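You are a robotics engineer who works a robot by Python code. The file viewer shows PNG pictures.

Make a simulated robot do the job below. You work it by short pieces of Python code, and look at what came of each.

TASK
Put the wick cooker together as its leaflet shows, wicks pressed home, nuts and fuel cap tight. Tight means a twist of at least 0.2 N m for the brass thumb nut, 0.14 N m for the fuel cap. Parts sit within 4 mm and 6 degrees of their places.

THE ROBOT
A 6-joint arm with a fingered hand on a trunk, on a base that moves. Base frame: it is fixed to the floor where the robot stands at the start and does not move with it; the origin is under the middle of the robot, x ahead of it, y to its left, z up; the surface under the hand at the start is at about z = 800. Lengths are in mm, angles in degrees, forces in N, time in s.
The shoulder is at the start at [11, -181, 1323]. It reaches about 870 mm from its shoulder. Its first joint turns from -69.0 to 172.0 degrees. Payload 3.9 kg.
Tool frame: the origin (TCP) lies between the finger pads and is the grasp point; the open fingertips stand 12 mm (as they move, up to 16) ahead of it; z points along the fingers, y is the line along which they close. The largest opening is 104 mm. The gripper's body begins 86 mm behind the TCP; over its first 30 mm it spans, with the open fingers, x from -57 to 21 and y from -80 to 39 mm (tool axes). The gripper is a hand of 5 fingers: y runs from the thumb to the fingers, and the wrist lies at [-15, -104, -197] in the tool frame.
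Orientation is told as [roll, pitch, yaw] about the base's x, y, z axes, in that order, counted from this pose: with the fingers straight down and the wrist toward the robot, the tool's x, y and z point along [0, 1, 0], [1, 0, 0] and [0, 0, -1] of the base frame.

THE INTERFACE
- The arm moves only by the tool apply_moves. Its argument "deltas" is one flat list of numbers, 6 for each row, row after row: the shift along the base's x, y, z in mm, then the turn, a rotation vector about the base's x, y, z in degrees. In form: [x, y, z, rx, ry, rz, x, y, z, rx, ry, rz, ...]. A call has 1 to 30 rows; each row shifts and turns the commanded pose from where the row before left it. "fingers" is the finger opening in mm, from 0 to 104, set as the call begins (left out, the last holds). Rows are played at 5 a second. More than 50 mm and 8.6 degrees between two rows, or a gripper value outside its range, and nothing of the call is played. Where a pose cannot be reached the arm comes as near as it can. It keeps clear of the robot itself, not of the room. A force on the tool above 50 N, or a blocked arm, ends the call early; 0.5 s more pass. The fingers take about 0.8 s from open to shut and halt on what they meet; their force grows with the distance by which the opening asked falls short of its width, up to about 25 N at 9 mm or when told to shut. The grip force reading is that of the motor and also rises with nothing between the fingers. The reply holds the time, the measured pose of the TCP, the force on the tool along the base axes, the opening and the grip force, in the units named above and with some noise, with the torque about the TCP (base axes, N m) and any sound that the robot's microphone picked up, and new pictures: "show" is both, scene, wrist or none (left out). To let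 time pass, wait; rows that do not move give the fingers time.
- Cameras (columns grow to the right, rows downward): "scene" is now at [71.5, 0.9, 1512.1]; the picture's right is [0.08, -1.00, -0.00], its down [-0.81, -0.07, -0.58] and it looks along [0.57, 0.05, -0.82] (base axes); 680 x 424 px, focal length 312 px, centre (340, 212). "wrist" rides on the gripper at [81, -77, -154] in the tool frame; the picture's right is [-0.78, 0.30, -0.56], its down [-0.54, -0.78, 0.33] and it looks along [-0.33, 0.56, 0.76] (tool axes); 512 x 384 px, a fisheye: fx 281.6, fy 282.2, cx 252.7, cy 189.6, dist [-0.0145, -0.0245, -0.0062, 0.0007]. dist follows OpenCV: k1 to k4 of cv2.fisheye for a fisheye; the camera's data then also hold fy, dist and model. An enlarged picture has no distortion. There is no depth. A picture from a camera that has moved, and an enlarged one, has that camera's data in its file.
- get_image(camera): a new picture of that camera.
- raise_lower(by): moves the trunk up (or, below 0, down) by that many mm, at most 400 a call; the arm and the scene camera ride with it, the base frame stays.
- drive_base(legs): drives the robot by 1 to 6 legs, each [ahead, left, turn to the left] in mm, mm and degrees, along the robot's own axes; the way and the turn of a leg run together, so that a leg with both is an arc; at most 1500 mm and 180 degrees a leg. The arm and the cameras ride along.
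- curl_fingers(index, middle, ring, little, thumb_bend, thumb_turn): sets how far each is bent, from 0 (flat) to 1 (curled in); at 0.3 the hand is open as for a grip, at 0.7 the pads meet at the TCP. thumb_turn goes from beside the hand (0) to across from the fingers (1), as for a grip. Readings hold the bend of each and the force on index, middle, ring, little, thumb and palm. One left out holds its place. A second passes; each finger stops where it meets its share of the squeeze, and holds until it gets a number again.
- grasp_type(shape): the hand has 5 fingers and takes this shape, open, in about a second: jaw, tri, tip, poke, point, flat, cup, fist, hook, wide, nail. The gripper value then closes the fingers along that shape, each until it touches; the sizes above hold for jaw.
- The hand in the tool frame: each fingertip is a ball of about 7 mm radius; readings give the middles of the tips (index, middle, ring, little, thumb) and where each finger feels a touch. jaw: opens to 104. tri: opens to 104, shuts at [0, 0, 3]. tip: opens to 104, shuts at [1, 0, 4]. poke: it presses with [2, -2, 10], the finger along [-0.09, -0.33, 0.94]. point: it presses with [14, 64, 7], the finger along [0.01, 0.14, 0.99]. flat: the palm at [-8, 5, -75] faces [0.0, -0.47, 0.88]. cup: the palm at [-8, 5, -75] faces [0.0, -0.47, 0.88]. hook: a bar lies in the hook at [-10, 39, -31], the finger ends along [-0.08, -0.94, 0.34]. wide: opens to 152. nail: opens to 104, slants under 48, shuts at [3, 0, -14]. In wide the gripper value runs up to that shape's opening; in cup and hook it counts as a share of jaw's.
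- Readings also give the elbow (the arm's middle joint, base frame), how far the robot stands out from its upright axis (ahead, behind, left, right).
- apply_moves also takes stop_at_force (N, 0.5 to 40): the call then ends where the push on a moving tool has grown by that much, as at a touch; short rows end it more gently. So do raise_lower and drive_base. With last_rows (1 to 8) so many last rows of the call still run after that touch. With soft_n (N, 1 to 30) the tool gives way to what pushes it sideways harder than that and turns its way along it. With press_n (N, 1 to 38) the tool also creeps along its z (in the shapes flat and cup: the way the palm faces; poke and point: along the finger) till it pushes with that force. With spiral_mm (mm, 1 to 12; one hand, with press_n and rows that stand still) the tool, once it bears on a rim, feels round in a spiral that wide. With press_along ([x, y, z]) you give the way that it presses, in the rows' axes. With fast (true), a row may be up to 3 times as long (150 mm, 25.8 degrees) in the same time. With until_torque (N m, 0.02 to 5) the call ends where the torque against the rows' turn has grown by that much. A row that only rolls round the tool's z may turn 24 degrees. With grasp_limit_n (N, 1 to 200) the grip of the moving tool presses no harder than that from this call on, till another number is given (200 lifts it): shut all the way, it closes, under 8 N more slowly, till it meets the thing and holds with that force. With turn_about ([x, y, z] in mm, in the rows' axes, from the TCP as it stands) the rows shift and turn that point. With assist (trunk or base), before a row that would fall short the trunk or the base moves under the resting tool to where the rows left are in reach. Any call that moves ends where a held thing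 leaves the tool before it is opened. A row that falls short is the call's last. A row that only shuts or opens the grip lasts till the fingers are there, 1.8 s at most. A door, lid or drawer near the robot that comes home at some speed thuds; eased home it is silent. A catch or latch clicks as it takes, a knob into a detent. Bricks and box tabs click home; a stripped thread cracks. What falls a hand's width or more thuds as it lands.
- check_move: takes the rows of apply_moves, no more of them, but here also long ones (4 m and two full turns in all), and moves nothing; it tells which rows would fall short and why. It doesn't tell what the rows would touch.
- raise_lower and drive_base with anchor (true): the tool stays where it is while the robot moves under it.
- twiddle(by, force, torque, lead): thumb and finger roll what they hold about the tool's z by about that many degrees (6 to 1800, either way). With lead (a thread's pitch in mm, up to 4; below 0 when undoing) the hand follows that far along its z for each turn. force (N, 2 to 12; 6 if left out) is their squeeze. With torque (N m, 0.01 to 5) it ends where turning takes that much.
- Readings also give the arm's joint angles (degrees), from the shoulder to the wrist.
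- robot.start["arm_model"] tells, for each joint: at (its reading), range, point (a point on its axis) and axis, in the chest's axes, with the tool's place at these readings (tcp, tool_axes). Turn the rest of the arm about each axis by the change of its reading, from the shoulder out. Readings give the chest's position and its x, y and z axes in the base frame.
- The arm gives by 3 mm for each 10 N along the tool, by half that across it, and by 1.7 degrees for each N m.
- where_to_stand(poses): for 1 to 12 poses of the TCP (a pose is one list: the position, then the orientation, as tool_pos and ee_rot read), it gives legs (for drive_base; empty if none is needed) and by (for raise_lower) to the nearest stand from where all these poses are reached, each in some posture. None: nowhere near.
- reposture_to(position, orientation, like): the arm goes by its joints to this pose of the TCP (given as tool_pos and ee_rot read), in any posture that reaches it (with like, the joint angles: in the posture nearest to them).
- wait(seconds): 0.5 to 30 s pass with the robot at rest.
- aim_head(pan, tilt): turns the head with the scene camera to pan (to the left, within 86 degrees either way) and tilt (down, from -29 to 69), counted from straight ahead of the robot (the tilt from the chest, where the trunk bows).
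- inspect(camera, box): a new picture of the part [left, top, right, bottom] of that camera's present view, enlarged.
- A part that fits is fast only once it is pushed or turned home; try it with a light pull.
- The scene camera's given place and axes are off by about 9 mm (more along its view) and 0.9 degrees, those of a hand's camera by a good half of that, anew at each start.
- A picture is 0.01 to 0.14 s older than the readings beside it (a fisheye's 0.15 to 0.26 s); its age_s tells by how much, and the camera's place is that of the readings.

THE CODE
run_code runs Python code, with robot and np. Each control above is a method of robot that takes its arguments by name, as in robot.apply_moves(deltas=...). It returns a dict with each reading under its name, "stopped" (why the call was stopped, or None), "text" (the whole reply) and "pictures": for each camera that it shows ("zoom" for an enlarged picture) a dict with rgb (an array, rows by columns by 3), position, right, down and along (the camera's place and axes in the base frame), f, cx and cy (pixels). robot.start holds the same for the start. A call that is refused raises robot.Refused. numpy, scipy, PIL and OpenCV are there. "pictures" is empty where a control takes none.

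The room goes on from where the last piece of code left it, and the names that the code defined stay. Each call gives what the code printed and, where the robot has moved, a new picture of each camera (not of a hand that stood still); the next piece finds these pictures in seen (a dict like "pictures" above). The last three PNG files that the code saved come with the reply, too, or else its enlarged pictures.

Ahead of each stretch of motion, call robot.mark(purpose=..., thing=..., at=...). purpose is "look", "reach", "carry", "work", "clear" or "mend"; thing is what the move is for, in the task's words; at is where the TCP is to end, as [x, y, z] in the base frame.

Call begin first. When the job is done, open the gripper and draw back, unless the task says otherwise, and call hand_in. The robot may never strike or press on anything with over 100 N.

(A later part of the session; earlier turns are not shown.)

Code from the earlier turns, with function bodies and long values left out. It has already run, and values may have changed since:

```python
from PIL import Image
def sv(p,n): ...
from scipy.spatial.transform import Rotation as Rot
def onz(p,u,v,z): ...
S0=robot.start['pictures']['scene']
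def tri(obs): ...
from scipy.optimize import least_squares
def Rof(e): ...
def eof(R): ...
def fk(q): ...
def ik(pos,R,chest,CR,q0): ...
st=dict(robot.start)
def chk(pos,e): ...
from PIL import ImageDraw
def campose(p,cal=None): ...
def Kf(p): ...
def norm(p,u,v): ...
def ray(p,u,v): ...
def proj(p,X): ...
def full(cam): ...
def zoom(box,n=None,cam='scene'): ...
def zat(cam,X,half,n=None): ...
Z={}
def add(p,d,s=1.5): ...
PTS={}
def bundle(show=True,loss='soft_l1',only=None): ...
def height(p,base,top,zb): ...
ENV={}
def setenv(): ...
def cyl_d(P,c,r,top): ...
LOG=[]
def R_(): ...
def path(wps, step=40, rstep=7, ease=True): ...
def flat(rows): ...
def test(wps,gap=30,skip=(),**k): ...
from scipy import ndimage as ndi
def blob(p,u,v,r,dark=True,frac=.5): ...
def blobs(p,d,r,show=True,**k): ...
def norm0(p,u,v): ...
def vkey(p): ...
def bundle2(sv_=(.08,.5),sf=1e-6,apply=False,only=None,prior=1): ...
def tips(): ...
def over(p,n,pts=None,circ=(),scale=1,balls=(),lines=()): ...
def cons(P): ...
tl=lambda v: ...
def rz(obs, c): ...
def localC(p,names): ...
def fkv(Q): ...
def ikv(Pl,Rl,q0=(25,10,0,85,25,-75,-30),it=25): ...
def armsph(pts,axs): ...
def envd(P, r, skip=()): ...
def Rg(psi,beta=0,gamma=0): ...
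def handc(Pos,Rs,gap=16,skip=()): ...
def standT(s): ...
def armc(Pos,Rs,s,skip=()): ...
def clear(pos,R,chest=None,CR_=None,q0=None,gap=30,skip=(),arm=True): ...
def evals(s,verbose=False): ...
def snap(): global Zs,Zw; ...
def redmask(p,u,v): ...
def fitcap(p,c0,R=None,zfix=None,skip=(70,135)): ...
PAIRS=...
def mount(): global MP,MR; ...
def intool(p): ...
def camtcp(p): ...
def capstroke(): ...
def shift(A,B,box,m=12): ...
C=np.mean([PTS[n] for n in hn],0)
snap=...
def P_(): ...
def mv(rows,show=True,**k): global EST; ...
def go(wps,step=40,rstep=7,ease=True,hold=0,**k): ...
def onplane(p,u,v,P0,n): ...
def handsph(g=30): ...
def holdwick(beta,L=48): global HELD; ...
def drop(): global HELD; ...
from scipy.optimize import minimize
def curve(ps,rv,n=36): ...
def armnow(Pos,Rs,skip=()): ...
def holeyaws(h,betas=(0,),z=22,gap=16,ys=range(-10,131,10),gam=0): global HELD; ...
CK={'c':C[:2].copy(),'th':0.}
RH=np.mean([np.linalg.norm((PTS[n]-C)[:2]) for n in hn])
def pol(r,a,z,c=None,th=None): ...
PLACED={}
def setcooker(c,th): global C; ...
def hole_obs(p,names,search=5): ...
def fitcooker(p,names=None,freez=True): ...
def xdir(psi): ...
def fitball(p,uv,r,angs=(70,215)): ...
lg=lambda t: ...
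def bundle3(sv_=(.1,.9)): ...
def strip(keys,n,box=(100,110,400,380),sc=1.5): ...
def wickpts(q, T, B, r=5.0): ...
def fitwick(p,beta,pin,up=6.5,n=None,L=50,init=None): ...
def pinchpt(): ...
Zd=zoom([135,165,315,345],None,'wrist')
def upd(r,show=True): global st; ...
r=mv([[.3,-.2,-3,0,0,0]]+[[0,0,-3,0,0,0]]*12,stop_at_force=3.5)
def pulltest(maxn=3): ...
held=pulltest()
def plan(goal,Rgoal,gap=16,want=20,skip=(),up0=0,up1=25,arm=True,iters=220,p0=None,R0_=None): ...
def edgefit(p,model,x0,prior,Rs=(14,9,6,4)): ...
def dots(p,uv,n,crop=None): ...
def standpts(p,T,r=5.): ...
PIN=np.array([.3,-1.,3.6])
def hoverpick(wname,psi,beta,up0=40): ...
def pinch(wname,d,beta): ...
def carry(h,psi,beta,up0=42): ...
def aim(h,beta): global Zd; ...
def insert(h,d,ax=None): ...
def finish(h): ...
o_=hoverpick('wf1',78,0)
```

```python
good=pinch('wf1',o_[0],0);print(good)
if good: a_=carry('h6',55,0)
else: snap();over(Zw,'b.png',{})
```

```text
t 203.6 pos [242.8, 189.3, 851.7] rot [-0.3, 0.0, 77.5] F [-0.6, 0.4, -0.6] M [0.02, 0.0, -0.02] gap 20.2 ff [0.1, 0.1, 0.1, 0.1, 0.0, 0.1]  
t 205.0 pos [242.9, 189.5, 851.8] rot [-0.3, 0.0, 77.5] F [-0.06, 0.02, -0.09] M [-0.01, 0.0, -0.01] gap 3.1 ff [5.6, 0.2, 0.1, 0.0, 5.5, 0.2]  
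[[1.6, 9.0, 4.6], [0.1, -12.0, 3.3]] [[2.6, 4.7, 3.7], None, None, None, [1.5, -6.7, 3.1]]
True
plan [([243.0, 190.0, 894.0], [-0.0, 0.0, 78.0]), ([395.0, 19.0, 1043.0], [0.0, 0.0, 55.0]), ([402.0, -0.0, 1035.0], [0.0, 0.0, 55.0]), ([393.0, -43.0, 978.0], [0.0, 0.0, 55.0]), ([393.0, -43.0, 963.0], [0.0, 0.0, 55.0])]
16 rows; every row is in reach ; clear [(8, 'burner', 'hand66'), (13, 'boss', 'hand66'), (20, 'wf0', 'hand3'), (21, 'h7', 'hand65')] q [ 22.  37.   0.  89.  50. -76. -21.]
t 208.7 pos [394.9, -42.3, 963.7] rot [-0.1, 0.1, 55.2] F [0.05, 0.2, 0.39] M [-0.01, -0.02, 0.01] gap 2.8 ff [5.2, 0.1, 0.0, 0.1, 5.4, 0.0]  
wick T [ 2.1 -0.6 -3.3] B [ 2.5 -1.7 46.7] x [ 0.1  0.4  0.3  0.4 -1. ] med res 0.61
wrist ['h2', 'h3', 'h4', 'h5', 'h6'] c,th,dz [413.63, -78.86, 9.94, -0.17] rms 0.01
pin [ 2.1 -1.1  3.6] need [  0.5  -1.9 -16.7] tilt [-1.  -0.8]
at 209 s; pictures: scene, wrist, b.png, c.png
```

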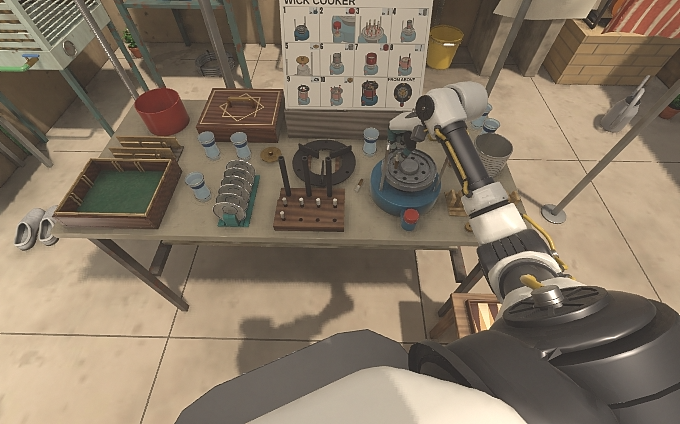

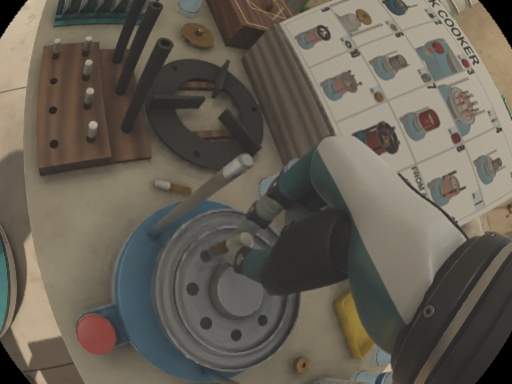

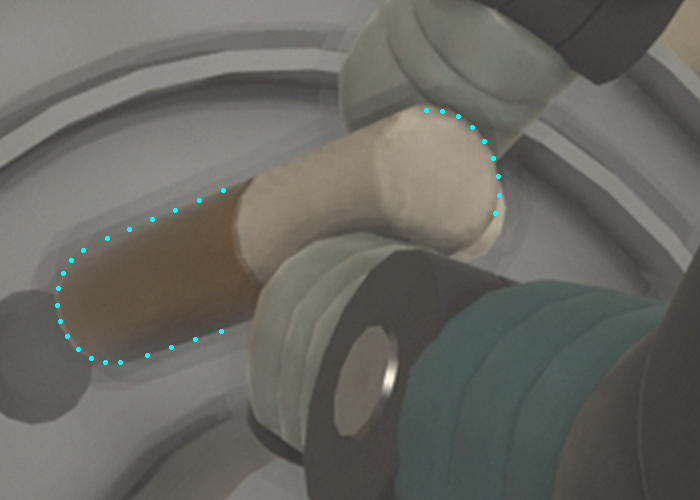

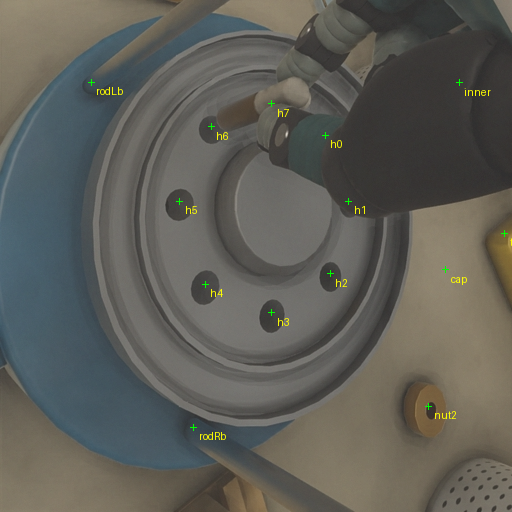

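```python
hd=insert('h6',*a_)
if hd and 'snap' in str(hd) and finish('h6'):
    o_=hoverpick('wf0',88,0)
else: snap();over(Zw,'b.png',{})
```

```text
t 212.2 pos [394.5, -45.9, 920.2] rot [0.0, 0.1, 55.2] F [0.5, -1.3, 1.3] M [-0.01, 0.0, 0.01] gap 2.4 ff [5.6, 0.0, 0.0, 0.1, 5.8, 0.0] STOP stopped in row 15: the force on the tool changed by as much as was ask HEARD snap
depth 26.6
t 213.1 pos [394.5, -46.4, 920.7] rot [0.0, 0.1, 55.2] F [0.5, 0.77, -2.08] M [0.03, -0.06, 0.0] gap 2.5 ff [5.6, 0.1, 0.0, 0.0, 5.0, 0.0]  
t 214.5 pos [394.6, -45.5, 922.2] rot [-0.1, 0.1, 55.2] F [-0.16, 0.26, -0.4] M [0.0, 0.01, 0.01] gap 18.0 ff [0.0, 0.0, 0.0, 0.0, 0.0, 0.0]  
plan [([395.0, -46.0, 962.0], [-0.0, 0.0, 55.0]), ([415.0, 51.0, 1009.0], [-0.0, 0.0, 74.0]), ([367.0, 113.0, 1003.0], [0.0, 0.0, 88.0]), ([234.0, 235.0, 888.0], [0.0, 0.0, 88.0]), ([234.0, 235.0, 873.0], [0.0, 0.0, 88.0])]
14 rows; every row is in reach ; clear [(9, 'h6', 'hand31'), (10, 'wf0', 'hand31'), (11, 'h7', 'hand0'), (20, 'boss', 'hand31')] q [ 27.  -7.   0.  79.  22. -83. -51.]
t 218.0 pos [235.1, 236.0, 873.7] rot [0.2, 0.1, 87.8] F [0.53, 0.06, 0.22] M [-0.04, 0.0, -0.03] gap 19.1 ff [0.0, 0.0, 0.1, 0.0, 0.1, 0.1]  
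offset [0.3 2.6] res 0.67 move [  0.8  -0.4 -22.1] tcp [233.7 237.6 874.2] [234.7 235.4 873.4]
at 218 s; pictures: scene, wrist, a.png
```

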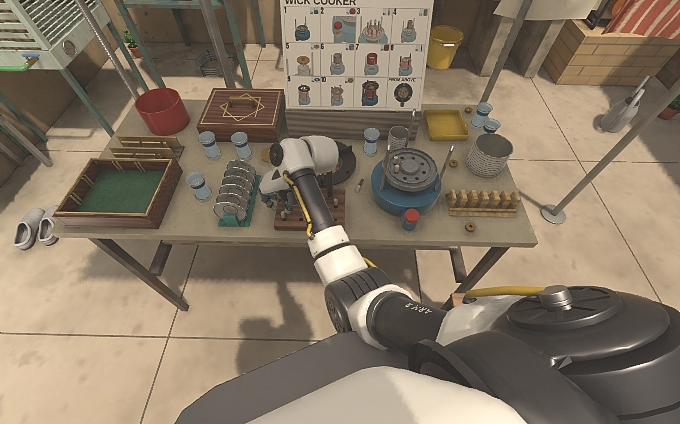

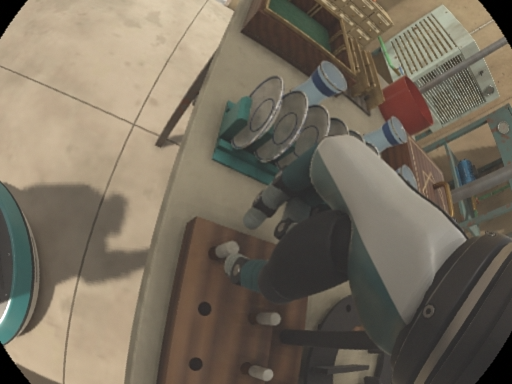

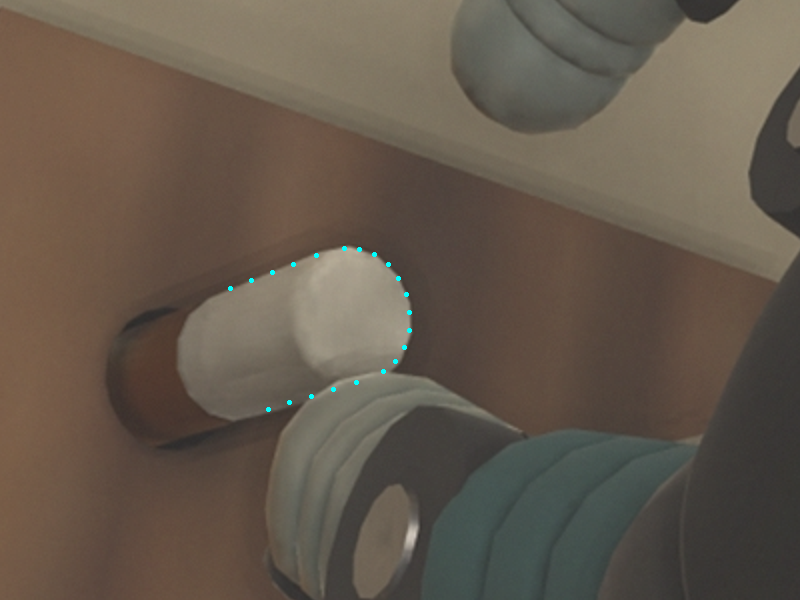

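```python
a=onz(S0,168,333,805);b=onz(S0,184,262,805);print('saucer rack',a,b)
for i,t in enumerate(np.linspace(0,1,4)): ENV['sauc%d'%i]=((a*(1-t)+b*t)[:2],52,905)
holeyaws('h5',(0,),z=22,gap=19)
good=pinch('wf0',o_[0],0);print(good)
if good: a_=carry('h5',22,0)
else: snap();over(Zw,'b.png',{})
```

```text
saucer rack [205.3 377.  805. ] [375.4 402.9 805. ]
h5 b 0 -10:0 0:0 10:0 20:1 30:0 40:-3 50:-5 60:-4 70:-1 80:2 90:4 100:5 110:4 120:2 130:0
t 219.0 pos [235.0, 236.5, 850.8] rot [0.4, 0.2, 87.7] F [0.9, -0.8, 0.0] M [0.01, -0.01, -0.02] gap 19.1 ff [0.0, 0.1, 0.0, 0.0, 0.0, 0.0]  
t 220.4 pos [234.8, 236.5, 850.8] rot [0.4, 0.2, 87.7] F [-0.17, -0.23, 0.09] M [0.0, 0.0, 0.0] gap 3.5 ff [5.7, 0.0, 0.0, 0.0, 6.2, 0.1]  
[[0.8, 10.1, 4.3], [-0.8, -10.4, 3.2]] [[0.2, 6.4, 4.4], None, None, None, [-0.1, -4.8, 3.6]]
True
plan [([235.0, 236.0, 893.0], [0.0, 0.0, 88.0]), ([249.0, 184.0, 941.0], [0.0, 0.0, 76.0]), ([321.0, -50.0, 1030.0], [0.0, 0.0, 31.0]), ([375.0, -69.0, 978.0], [0.0, 0.0, 22.0]), ([375.0, -69.0, 963.0], [0.0, 0.0, 22.0])]
17 rows; every row is in reach ; clear [(8, 'burner', 'hand66'), (12, 'boss', 'hand66'), (20, 'rodL', 'hand4'), (21, 'h6', 'hand65')] q [ 12.  35.   0. 102.  26. -76.  18.]
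t 224.5 pos [374.2, -69.0, 964.0] rot [-0.2, -0.4, 22.3] F [0.01, -0.38, -0.31] M [0.01, -0.04, -0.01] gap 3.5 ff [5.8, 0.0, 0.0, 0.0, 5.9, 0.1]  
wick T [-1.   1.5 -4.4] B [-1.8 -1.7 45.5] x [-1.2  0.3  2.1 -0.7 -2.9] med res 0.49
wrist ['h0', 'h4', 'h5'] c,th,dz [413.0, -78.23, 9.9, 0.1] rms 0.01
pin [0.1 0.7 4.2] need [  0.5   2.4 -18.2] tilt [-2.6 -2.4]
at 225 s; pictures: scene, wrist, b.png, c.png
```

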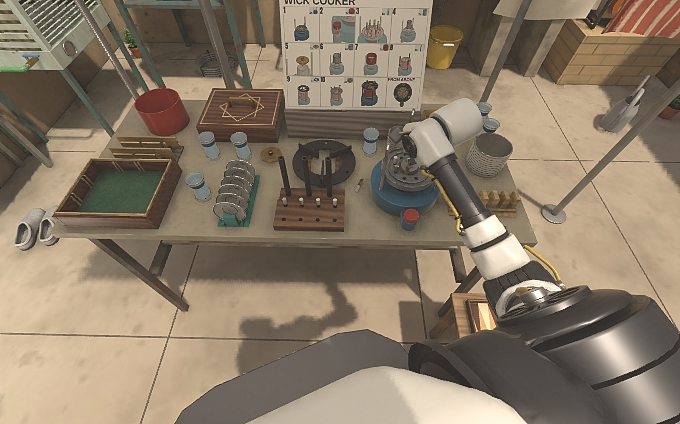

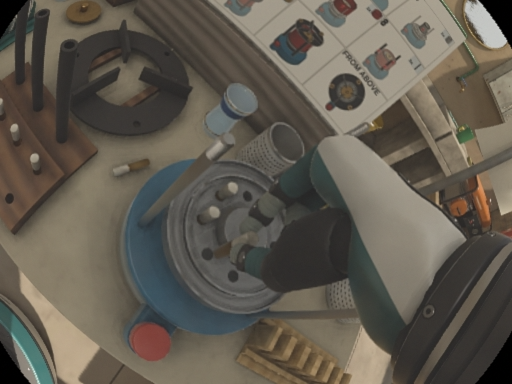

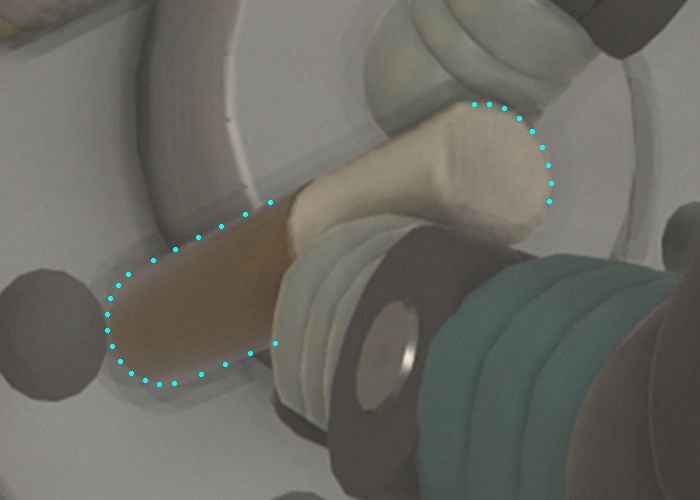

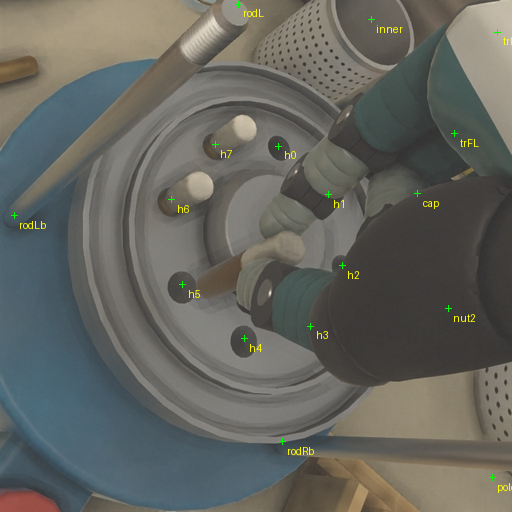

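```python
def insert(h,d,ax=None):
    robot.mark(purpose='work',thing='wick',at=[float(v) for v in P_()+d-[0,0,25]])
    rv=np.zeros(3);s=np.zeros(3)
    if ax is not None and np.degrees(np.linalg.norm(ax[:2]))>1.6:
        rv=np.cross(ax,[0,0,-1.])*.85;b=ax*46;s=b-Rot.from_rotvec(rv).apply(b);rv=np.degrees(rv)
    z0_=P_()[2];n=int(np.ceil((-d[2]-11+25+7)/3))
    r=mv([[d[0]+s[0],d[1]+s[1],-6,*rv],[0,0,-5,0,0,0]]+[[0,0,-3,0,0,0]]*n,stop_at_force=3.5);print('depth',round(z0_-P_()[2]+d[2],1))
    return r.get('heard')
hd=insert('h5',*a_)
if hd and 'snap' in str(hd) and finish('h5'):
    for n in('wb0','wb1','wb2','wb3'):
        for b in(-20,-25):
            ys=np.arange(60,131,10);Rs=np.array([Rg(y,b) for y in ys]);P=np.array([np.r_[PTS[n][:2],848.5]-R@PIN for R in Rs]);d=handc(P,Rs,20,(n,'rack'));da,e,Q,body=armnow(P,Rs);da2,e2,Q2,body2=armnow(P+[0,0,60],Rs)
            print(n,b,' '.join('%d:%d%s'%(y,min(x,a),'' if ee<1 and bb>0 and abs(q[5])<111 else 'x') for y,x,a,ee,bb,q in zip(ys,d,da,np.maximum(e,e2),np.minimum(body,body2),Q2)))
    for h in('h1','h0','h3','h4'): holeyaws(h,(-20,-25),z=22,gap=19)
else: snap();over(Zw,'b.png',{})
```

```text
t 228.2 pos [372.4, -68.7, 919.7] rot [1.0, -3.0, 22.1] F [0.4, -1.2, 1.0] M [0.01, 0.01, 0.0] gap 3.5 ff [6.5, 0.0, 0.0, 0.0, 5.8, 0.1] STOP stopped in row 16: the force on the tool changed by as much as was ask HEARD snap
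depth 25.7
t 229.1 pos [372.2, -68.2, 920.1] rot [1.0, -3.0, 22.1] F [1.5, -0.87, -0.21] M [-0.03, -0.04, -0.01] gap 3.8 ff [3.9, 0.0, 0.0, 0.0, 3.5, 0.1]  
t 230.4 pos [372.2, -68.0, 919.7] rot [1.0, -3.0, 22.1] F [0.95, -0.95, -1.98] M [-0.02, 0.03, 0.01] gap 3.4 ff [5.4, 0.0, 0.0, 0.0, 5.1, 0.0]  
t 231.8 pos [371.4, -68.4, 920.1] rot [1.0, -3.0, 22.1] F [0.32, -0.12, -0.76] M [0.03, 0.0, 0.01] gap 17.9 ff [0.0, 0.0, 0.0, 0.0, 0.0, 0.0]  
wb0 -20 60:7x 70:9x 80:11x 90:8x 100:5 110:5 120:6 130:8
wb0 -25 60:13x 70:14x 80:11x 90:8x 100:6x 110:5 120:5 130:6
wb1 -20 60:10x 70:7x 80:5x 90:4 100:6 110:5 120:6 130:8
wb1 -25 60:9x 70:5x 80:4x 90:4x 100:6 110:5 120:5 130:6
wb2 -20 60:10x 70:7x 80:5 90:4 100:5 110:5 120:6 130:7
wb2 -25 60:9x 70:5x 80:4 90:4 100:6 110:5 120:5 130:6
wb3 -20 60:9 70:7 80:4 90:4 100:5 110:9 120:-2 130:-20
wb3 -25 60:9x 70:5 80:4 90:3 100:6 110:9 120:11 130:-10
h1 b -20 -10:-4 0:-1 10:0 20:0 30:2 40:4 50:5 60:5 70:4 80:4 90:5 100:5 110:5 120:4x 130:2x
h1 b -25 -10:-5 0:-2 10:0 20:0 30:2 40:4 50:5 60:5 70:1 80:-2 90:-1 100:4 110:5 120:4 130:2x
h0 b -20 -10:-3 0:0 10:0 20:0 30:0 40:0 50:0 60:0 70:1 80:3 90:5 100:5 110:1 120:-2x 130:-4x
h0 b -25 -10:-3 0:0 10:-3 20:0 30:0 40:0 50:0 60:0 70:1 80:3 90:5 100:5 110:0 120:-3 130:-5x
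h3 b -20 -10:4 0:5 10:5 20:5 30:4 40:2 50:0 60:-2 70:-7 80:-12 90:-14 100:-19 110:-14 120:-16 130:-16
h3 b -25 -10:5 0:5 10:5 20:5 30:4 40:2 50:1 60:0 70:-4 80:-11 90:-14 100:-18 110:-17 120:-17 130:-13
h4 b -20 -10:3 0:1 10:1 20:0 30:0 40:0 50:0 60:0 70:-1 80:-4 90:-5 100:-5 110:-7 120:-9 130:-9
h4 b -25 -10:3 0:2 10:1 20:0 30:0 40:0 50:0 60:0 70:-1 80:-4 90:-5 100:-5 110:-2 120:-8 130:-11
at 232 s; pictures: scene, wrist
```

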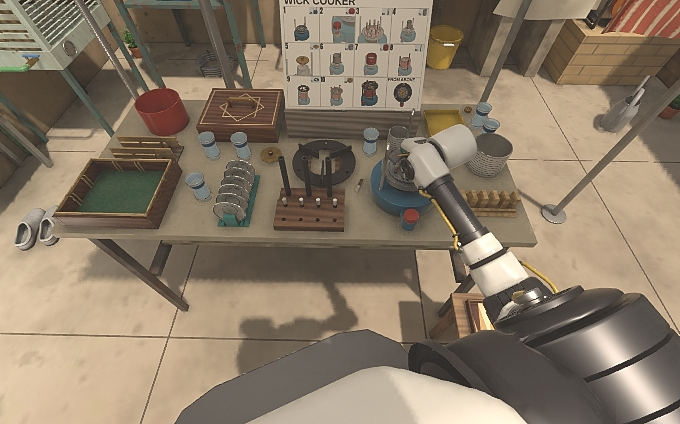

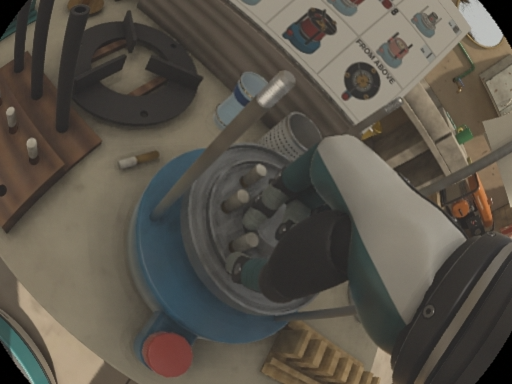

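```python
o_=hoverpick('wb3',98,-20)
```

```text
plan [([372.0, -68.0, 961.0], [1.0, -3.0, 22.0]), ([351.0, -27.0, 1061.0], [-6.0, -5.0, 45.0]), ([324.0, 36.0, 1012.0], [-12.0, -5.0, 67.0]), ([301.0, 107.0, 888.0], [-20.0, 0.0, 98.0]), ([301.0, 107.0, 873.0], [-20.0, 0.0, 98.0])]
15 rows; every row is in reach ; clear [(8, 'h5', 'hand31'), (10, 'h6', 'hand0'), (10, 'wb3', 'hand31'), (14, 'tube2', 'hand27')] q [ 17.  11.   0.  92.  37. -76. -70.]
t 235.6 pos [299.3, 105.1, 872.2] rot [-20.1, -0.3, 98.0] F [-0.08, 0.03, -0.39] M [0.02, -0.01, -0.02] gap 19.5 ff [0.0, 0.0, 0.0, 0.0, 0.0, 0.0]  
offset [1.5 0.5] res 0.52 move [  1.7   1.6 -22. ] tcp [300.8 105.4 874. ] [300.1 105.7 872.6]
at 236 s; pictures: scene, wrist, a.png
```

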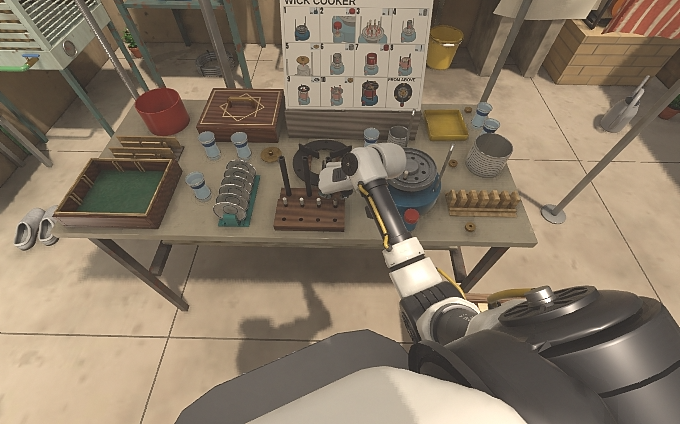

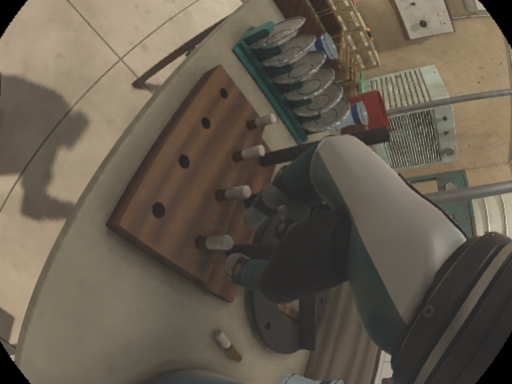

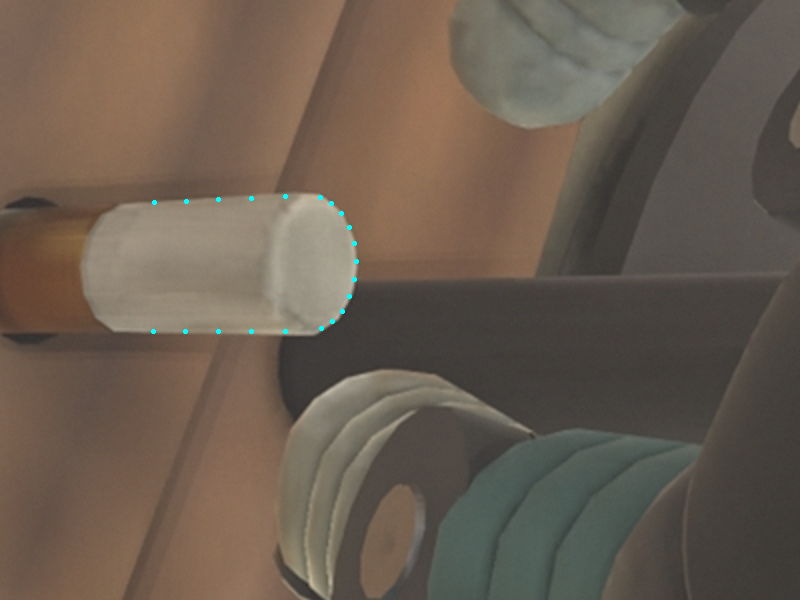

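```python
WBOX=[195,195,295,295]
def snap(n=None):
    global Zw,Zs
    Zw=zoom(WBOX,None,'wrist');PAIRS.append((Zw,st['tool_pos'],st['ee_rot']))
    if n: Z[n+'w']=Zw
WBOX=[178,185,278,285]
good=pinch('wb3',o_[0],-20);print(good)
if good: a_=carry('h0',95,-20)
else: snap();over(Zw,'b.png',{})
```

```text
t 236.6 pos [304.0, 109.7, 851.4] rot [-20.1, -0.3, 98.0] F [-0.5, 0.0, -0.5] M [0.02, 0.03, 0.01] gap 19.5 ff [0.0, 0.0, 0.0, 0.0, 0.0, 0.0]  
t 238.0 pos [303.9, 109.5, 851.6] rot [-20.1, -0.3, 98.0] F [-0.12, 0.09, 0.46] M [0.0, 0.02, 0.0] gap 1.7 ff [5.9, 0.0, 0.0, 0.0, 5.7, 0.0]  
[[3.0, 8.9, 4.4], [-0.1, -10.8, 3.6]] [[3.5, 4.1, 3.8], None, None, None, [1.7, -5.2, 3.4]]
False
at 238 s; pictures: scene, wrist, b.png
```

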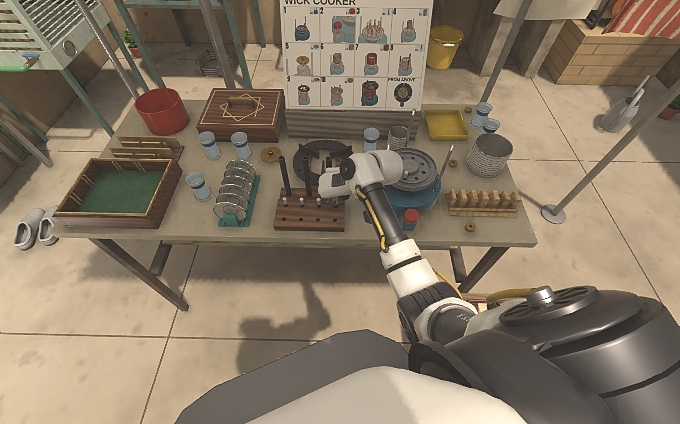

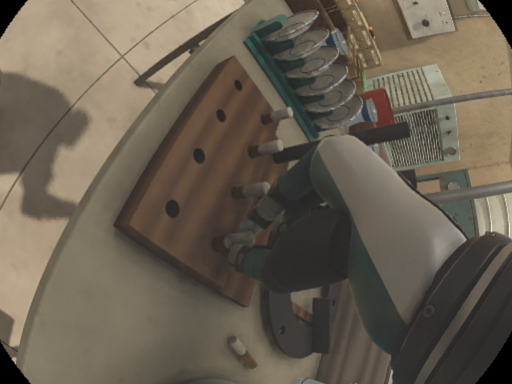

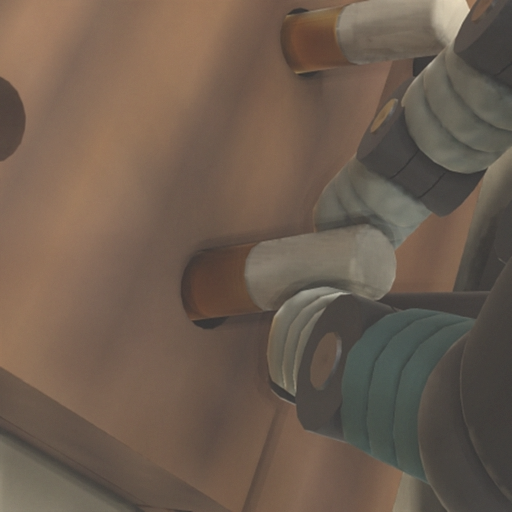

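```python
def centre(wname,tol=1.2):
    X=PTS[wname].copy();X[2]=855
    for i in range(3):
        snap();x,e=edgefit(Zw,lambda x:standpts(Zw,X+[x[0],x[1],0]),[0,0],2.,Rs=(20,12,7,4));tc,Rt=camtcp(Zw);Xs=X+[x[0],x[1],0]
        dots(Zw,standpts(Zw,Xs)[0],'a.png',(150,200,950,800));d=Xs-[0,0,6.5]-(tc+Rt@PIN);d[2]=0
        ey=Rt[:,1];ex=np.cross(ey,[0,0,-1.]);print('low offset x,y',round(d@ex,1),round(d@ey,1),'res',round(e,2),'z',round(tc[2],1))
        if abs(d@ex)<tol and abs(d@ey)<2.8: return True
        if e>1.5: return False
        mv([[*(d*.8),0,0,0],[0]*6,[0]*6])
    return False
def close(wname,beta):
    r=mv(np.zeros((1,6)),fingers=0,grasp_limit_n=5);print(r['fingertips'][::4],r.get('touch'));ENV.pop(wname,None);holdwick(beta,50)
    t=r.get('touch');return bool(t and t[0] and t[4]) and abs((t[0][0]+t[4][0])/2-.4)<2.0
def pinch(wname,d,beta):
    mv([[d[0]*.7,d[1]*.7,d[2]*.25,0,0,0],[0,0,d[2]*.45,0,0,0],[0,0,d[2]*.3,0,0,0],[0]*6,[0]*6])
    return centre(wname) and close(wname,beta)
robot.mark(purpose='mend',thing='wick',at=[302,107,851.5])
mv([[0]*6],fingers=19)
good=centre('wb3') and close('wb3',-20);print(good)
if good: a_=carry('h0',95,-20)
else: snap();over(Zw,'b.png',{})
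```

```text
t 239.3 pos [303.9, 109.5, 851.5] rot [-20.1, -0.3, 98.0] F [0.03, -0.07, 0.03] M [-0.02, 0.02, 0.0] gap 19.8 ff [0.0, 0.0, 0.0, 0.1, 0.0, 0.0]  
low offset x,y 1.6 1.3 res 0.82 z 852.1
t 240.0 pos [301.7, 111.6, 851.4] rot [-20.1, -0.3, 98.0] F [-0.05, -0.16, -0.06] M [-0.02, 0.01, 0.02] gap 19.9 ff [0.1, 0.0, 0.1, 0.0, 0.0, 0.0]  
low offset x,y 1.5 -0.7 res 0.77 z 851.6
t 240.7 pos [300.7, 108.8, 853.1] rot [-20.1, -0.3, 98.0] F [0.15, 0.11, -0.09] M [0.01, -0.05, -0.02] gap 19.9 ff [0.0, 0.0, 0.0, 0.1, 0.1, 0.0]  
low offset x,y -0.9 0.7 res 0.62 z 853.2
t 242.3 pos [300.8, 108.6, 853.0] rot [-20.0, -0.3, 98.0] F [0.08, -0.14, 0.3] M [0.0, -0.01, 0.03] gap 8.5 ff [4.6, 0.1, 0.0, 0.0, 5.0, 0.0]  
[[0.0, 9.5, 2.7], [0.1, -12.8, 3.4]] [[1.3, 5.0, 2.4], None, None, None, [1.3, -5.8, 3.9]]
True
plan [([301.0, 109.0, 894.0], [-20.0, -0.0, 98.0]), ([306.0, 29.0, 980.0], [-20.0, -0.0, 98.0]), ([361.0, -65.0, 1033.0], [-20.0, -0.0, 96.0]), ([447.0, -55.0, 978.0], [-20.0, 0.0, 95.0]), ([447.0, -55.0, 963.0], [-20.0, 0.0, 95.0])]
15 rows; every row is in reach ; clear [(8, 'burner', 'hand66'), (14, 'boss', 'hand66'), (14, 'tube2', 'hand27'), (17, 'wb2', 'hand2')] q [ 34.  37.   0.  70.  63. -79. -79.]
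t 244.4 pos [307.6, 6.8, 994.2] rot [-20.3, -0.3, 98.1] F [-0.1, 0.0, 0.1] M [-0.05, 0.01, 0.01] gap 0.0 ff [0.0, 0.1, 0.0, 0.1, 0.0, 0.0] STOP stopped in row 9: the held thing left the tool; the commanded pose is  HEARD thud
at 244 s; pictures: scene, wrist, a.png
```

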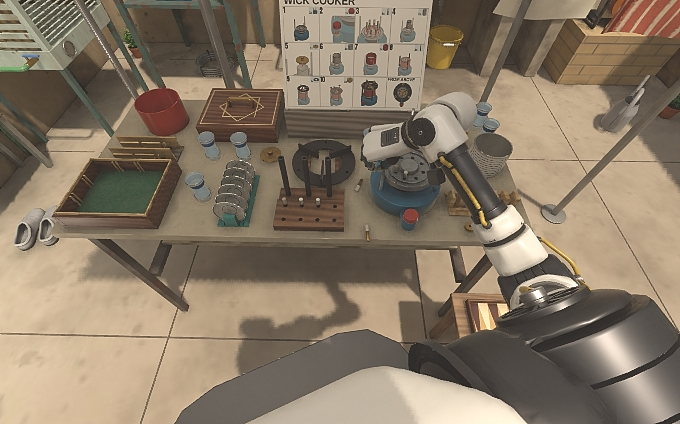

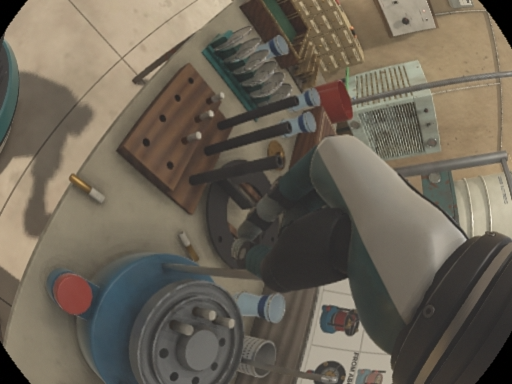

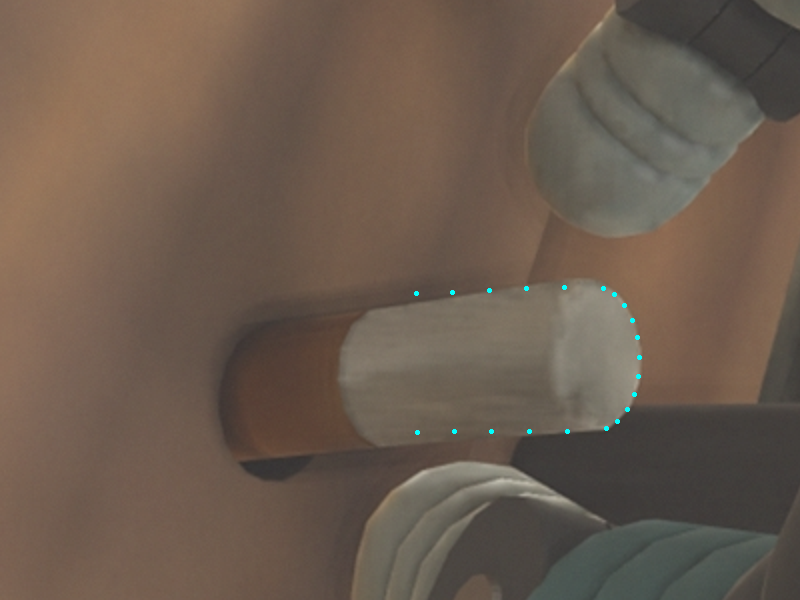

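```python
drop();r=upd(robot.wait(seconds=1))
pw2=zoom([40,140,160,260],None,'wrist');over(pw2,'a.png',{},scale=2);ps2=zoom([325,165,425,250]);over(ps2,'b.png',{},scale=2)
for l in LOG:
    if l['clock']>154 and l['finger_gap']<9 and l.get('touch') and l['touch'][0] and l['touch'][4] and (l['clock']<175 or l['clock']>188): print(l['clock'],'gap',l['finger_gap'],'bend',l['bend'][0],l['bend'][4:],'tips',l['fingertips'][0],l['fingertips'][4],'touch',l['touch'][0],l['touch'][4],l['finger forces'][0],l['gripper_force'])
```

```text
t 245.4 pos [308.0, 5.6, 993.5] rot [-20.2, -0.4, 97.9] F [-0.07, 0.07, -0.11] M [0.0, 0.01, 0.01] gap 0.0 ff [0.0, 0.0, 0.0, 0.1, 0.1, 0.1]  
155.6 gap 6.6 bend 0.69 [0.67, 1.0] tips [1.3, 7.9, 4.2] [0.1, -10.8, 2.6] touch [0.3, 4.4, 4.4] [-1.3, -6.4, 2.9] 12.2 14.7
156.8 gap 6.6 bend 0.69 [0.67, 1.0] tips [1.3, 7.9, 4.2] [0.1, -10.8, 2.6] touch [-0.2, 4.8, 3.8] [-1.0, -5.7, 2.8] 12.2 13.9
158.6 gap 0.2 bend 0.69 [0.7, 1.0] tips [2.0, 6.2, 4.1] [-0.4, -7.0, 2.6] touch [-0.2, 4.8, 3.8] [-1.0, -5.7, 2.8] 0.1 7.2
159.8 gap 0.2 bend 0.7 [0.7, 1.0] tips [2.2, 3.2, 3.6] [-0.8, -4.7, 2.1] touch [-0.2, 4.8, 3.8] [-1.0, -5.7, 2.8] 0.0 14.0
164.2 gap 6.7 bend 0.68 [0.66, 1.0] tips [0.4, 8.4, 3.2] [0.7, -13.3, 3.5] touch [-0.6, 3.8, 4.7] [-0.9, -7.4, 2.9] 4.8 4.6
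165.0 gap 3.1 bend 0.67 [0.67, 1.0] tips [0.7, 7.0, 4.6] [-0.2, -11.7, 2.9] touch [-0.5, 3.9, 5.0] [-1.1, -7.4, 2.6] 5.3 5.5
167.0 gap 2.7 bend 0.67 [0.67, 1.0] tips [0.7, 7.0, 4.6] [-0.4, -13.5, 3.0] touch [-0.2, 2.8, 4.6] [-0.6, -7.2, 3.2] 5.3 5.0
168.2 gap 2.7 bend 0.67 [0.67, 1.0] tips [0.7, 7.0, 4.6] [-0.4, -13.5, 3.0] touch [0.0, 2.4, 4.9] [-0.2, -7.1, 3.4] 5.2 5.1
171.7 gap 2.7 bend 0.67 [0.67, 1.0] tips [0.7, 7.0, 4.6] [-0.4, -13.5, 3.0] touch [-0.4, 2.8, 5.3] [-1.0, -7.6, 2.7] 5.2 5.2
188.6 gap 3.2 bend 0.66 [0.69, 1.0] tips [1.5, 10.2, 4.2] [-0.5, -9.9, 2.6] touch [2.1, 5.3, 4.6] [2.1, -3.3, 2.3] 4.1 4.8
189.3 gap 3.0 bend 0.66 [0.69, 1.0] tips [1.5, 10.2, 4.2] [-0.5, -9.9, 2.6] touch [2.3, 4.9, 3.9] [1.3, -5.0, 2.8] 4.3 5.0
190.1 gap 3.0 bend 0.66 [0.69, 1.0] tips [1.5, 10.2, 4.2] [-0.5, -9.9, 2.6] touch [1.9, 4.3, 4.1] [2.1, -5.0, 3.2] 4.2 4.2
190.8 gap 3.0 bend 0.66 [0.69, 1.0] tips [1.5, 10.2, 4.2] [-0.5, -9.9, 2.6] touch [2.4, 4.5, 3.9] [2.2, -5.1, 2.8] 4.1 4.7
191.6 gap 3.0 bend 0.66 [0.69, 1.0] tips [1.5, 10.2, 4.2] [-0.5, -9.9, 2.6] touch [2.4, 5.0, 4.2] [1.3, -5.1, 3.1] 4.1 4.4
192.6 gap 3.0 bend 0.66 [0.69, 1.0] tips [1.5, 10.2, 4.2] [-0.5, -9.9, 2.6] touch [2.0, 5.4, 3.3] [1.9, -4.3, 3.0] 4.1 4.6
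195.7 gap 2.9 bend 0.67 [0.68, 1.0] tips [1.0, 8.8, 3.7] [0.4, -11.6, 3.1] touch [2.0, 4.9, 4.3] [2.3, -4.2, 2.9] 4.5 4.8
196.6 gap 2.9 bend 0.67 [0.68, 1.0] tips [1.0, 8.8, 3.7] [0.4, -11.6, 3.1] touch [2.5, 4.3, 4.3] [1.7, -5.3, 2.2] 4.4 4.7
197.5 gap 2.8 bend 0.67 [0.68, 1.0] tips [1.0, 9.3, 5.2] [0.4, -11.6, 3.1] touch [2.2, 4.8, 3.9] [2.5, -4.4, 3.4] 4.3 5.1
205.0 gap 3.1 bend 0.67 [0.67, 1.0] tips [1.6, 9.0, 4.6] [0.1, -12.0, 3.3] touch [2.6, 4.7, 3.7] [1.5, -6.7, 3.1] 5.6 5.1
208.7 gap 2.8 bend 0.67 [0.68, 1.0] tips [1.9, 7.9, 4.5] [1.0, -13.0, 2.7] touch [2.3, 4.2, 4.1] [1.9, -6.8, 3.4] 5.2 4.8
212.2 gap 2.4 bend 0.68 [0.68, 1.0] tips [1.9, 7.9, 4.5] [1.0, -13.0, 2.7] touch [2.4, 2.3, 4.3] [1.7, -7.0, 3.2] 5.6 5.0
213.1 gap 2.5 bend 0.67 [0.68, 1.0] tips [1.9, 7.9, 4.5] [1.0, -13.0, 2.7] touch [2.9, 3.9, 5.3] [1.2, -7.5, 3.3] 5.6 4.8
220.4 gap 3.5 bend 0.66 [0.69, 1.0] tips [0.8, 10.1, 4.3] [-0.8, -10.4, 3.2] touch [0.2, 6.4, 4.4] [-0.1, -4.8, 3.6] 5.7 4.8
224.5 gap 3.5 bend 0.66 [0.69, 1.0] tips [0.8, 10.1, 4.3] [-0.8, -10.4, 3.2] touch [-0.1, 5.9, 4.2] [0.2, -4.9, 4.5] 5.8 4.7
228.2 gap 3.5 bend 0.66 [0.69, 1.0] tips [0.8, 10.1, 4.3] [-0.8, -10.2, 3.5] touch [-0.3, 5.5, 4.4] [-1.9, -3.9, 4.2] 6.5 4.8
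229.1 gap 3.8 bend 0.66 [0.69, 1.0] tips [0.6, 10.2, 3.5] [-0.6, -10.0, 4.4] touch [-0.9, 5.9, 4.8] [-1.1, -4.3, 4.2] 3.9 3.1
230.4 gap 3.4 bend 0.66 [0.69, 1.0] tips [0.4, 10.7, 4.2] [-0.5, -10.6, 3.4] touch [0.1, 5.9, 3.8] [0.0, -5.1, 3.6] 5.4 4.6
238.0 gap 1.7 bend 0.67 [0.68, 1.0] tips [3.0, 8.9, 4.4] [-0.1, -10.8, 3.6] touch [3.5, 4.1, 3.8] [1.7, -5.2, 3.4] 5.9 5.1
242.3 gap 8.5 bend 0.69 [0.67, 1.0] tips [0.0, 9.5, 2.7] [0.1, -12.8, 3.4] touch [1.3, 5.0, 2.4] [1.3, -5.8, 3.9] 4.6 4.9
at 245 s; pictures: scene, wrist, a.png, b.png
```

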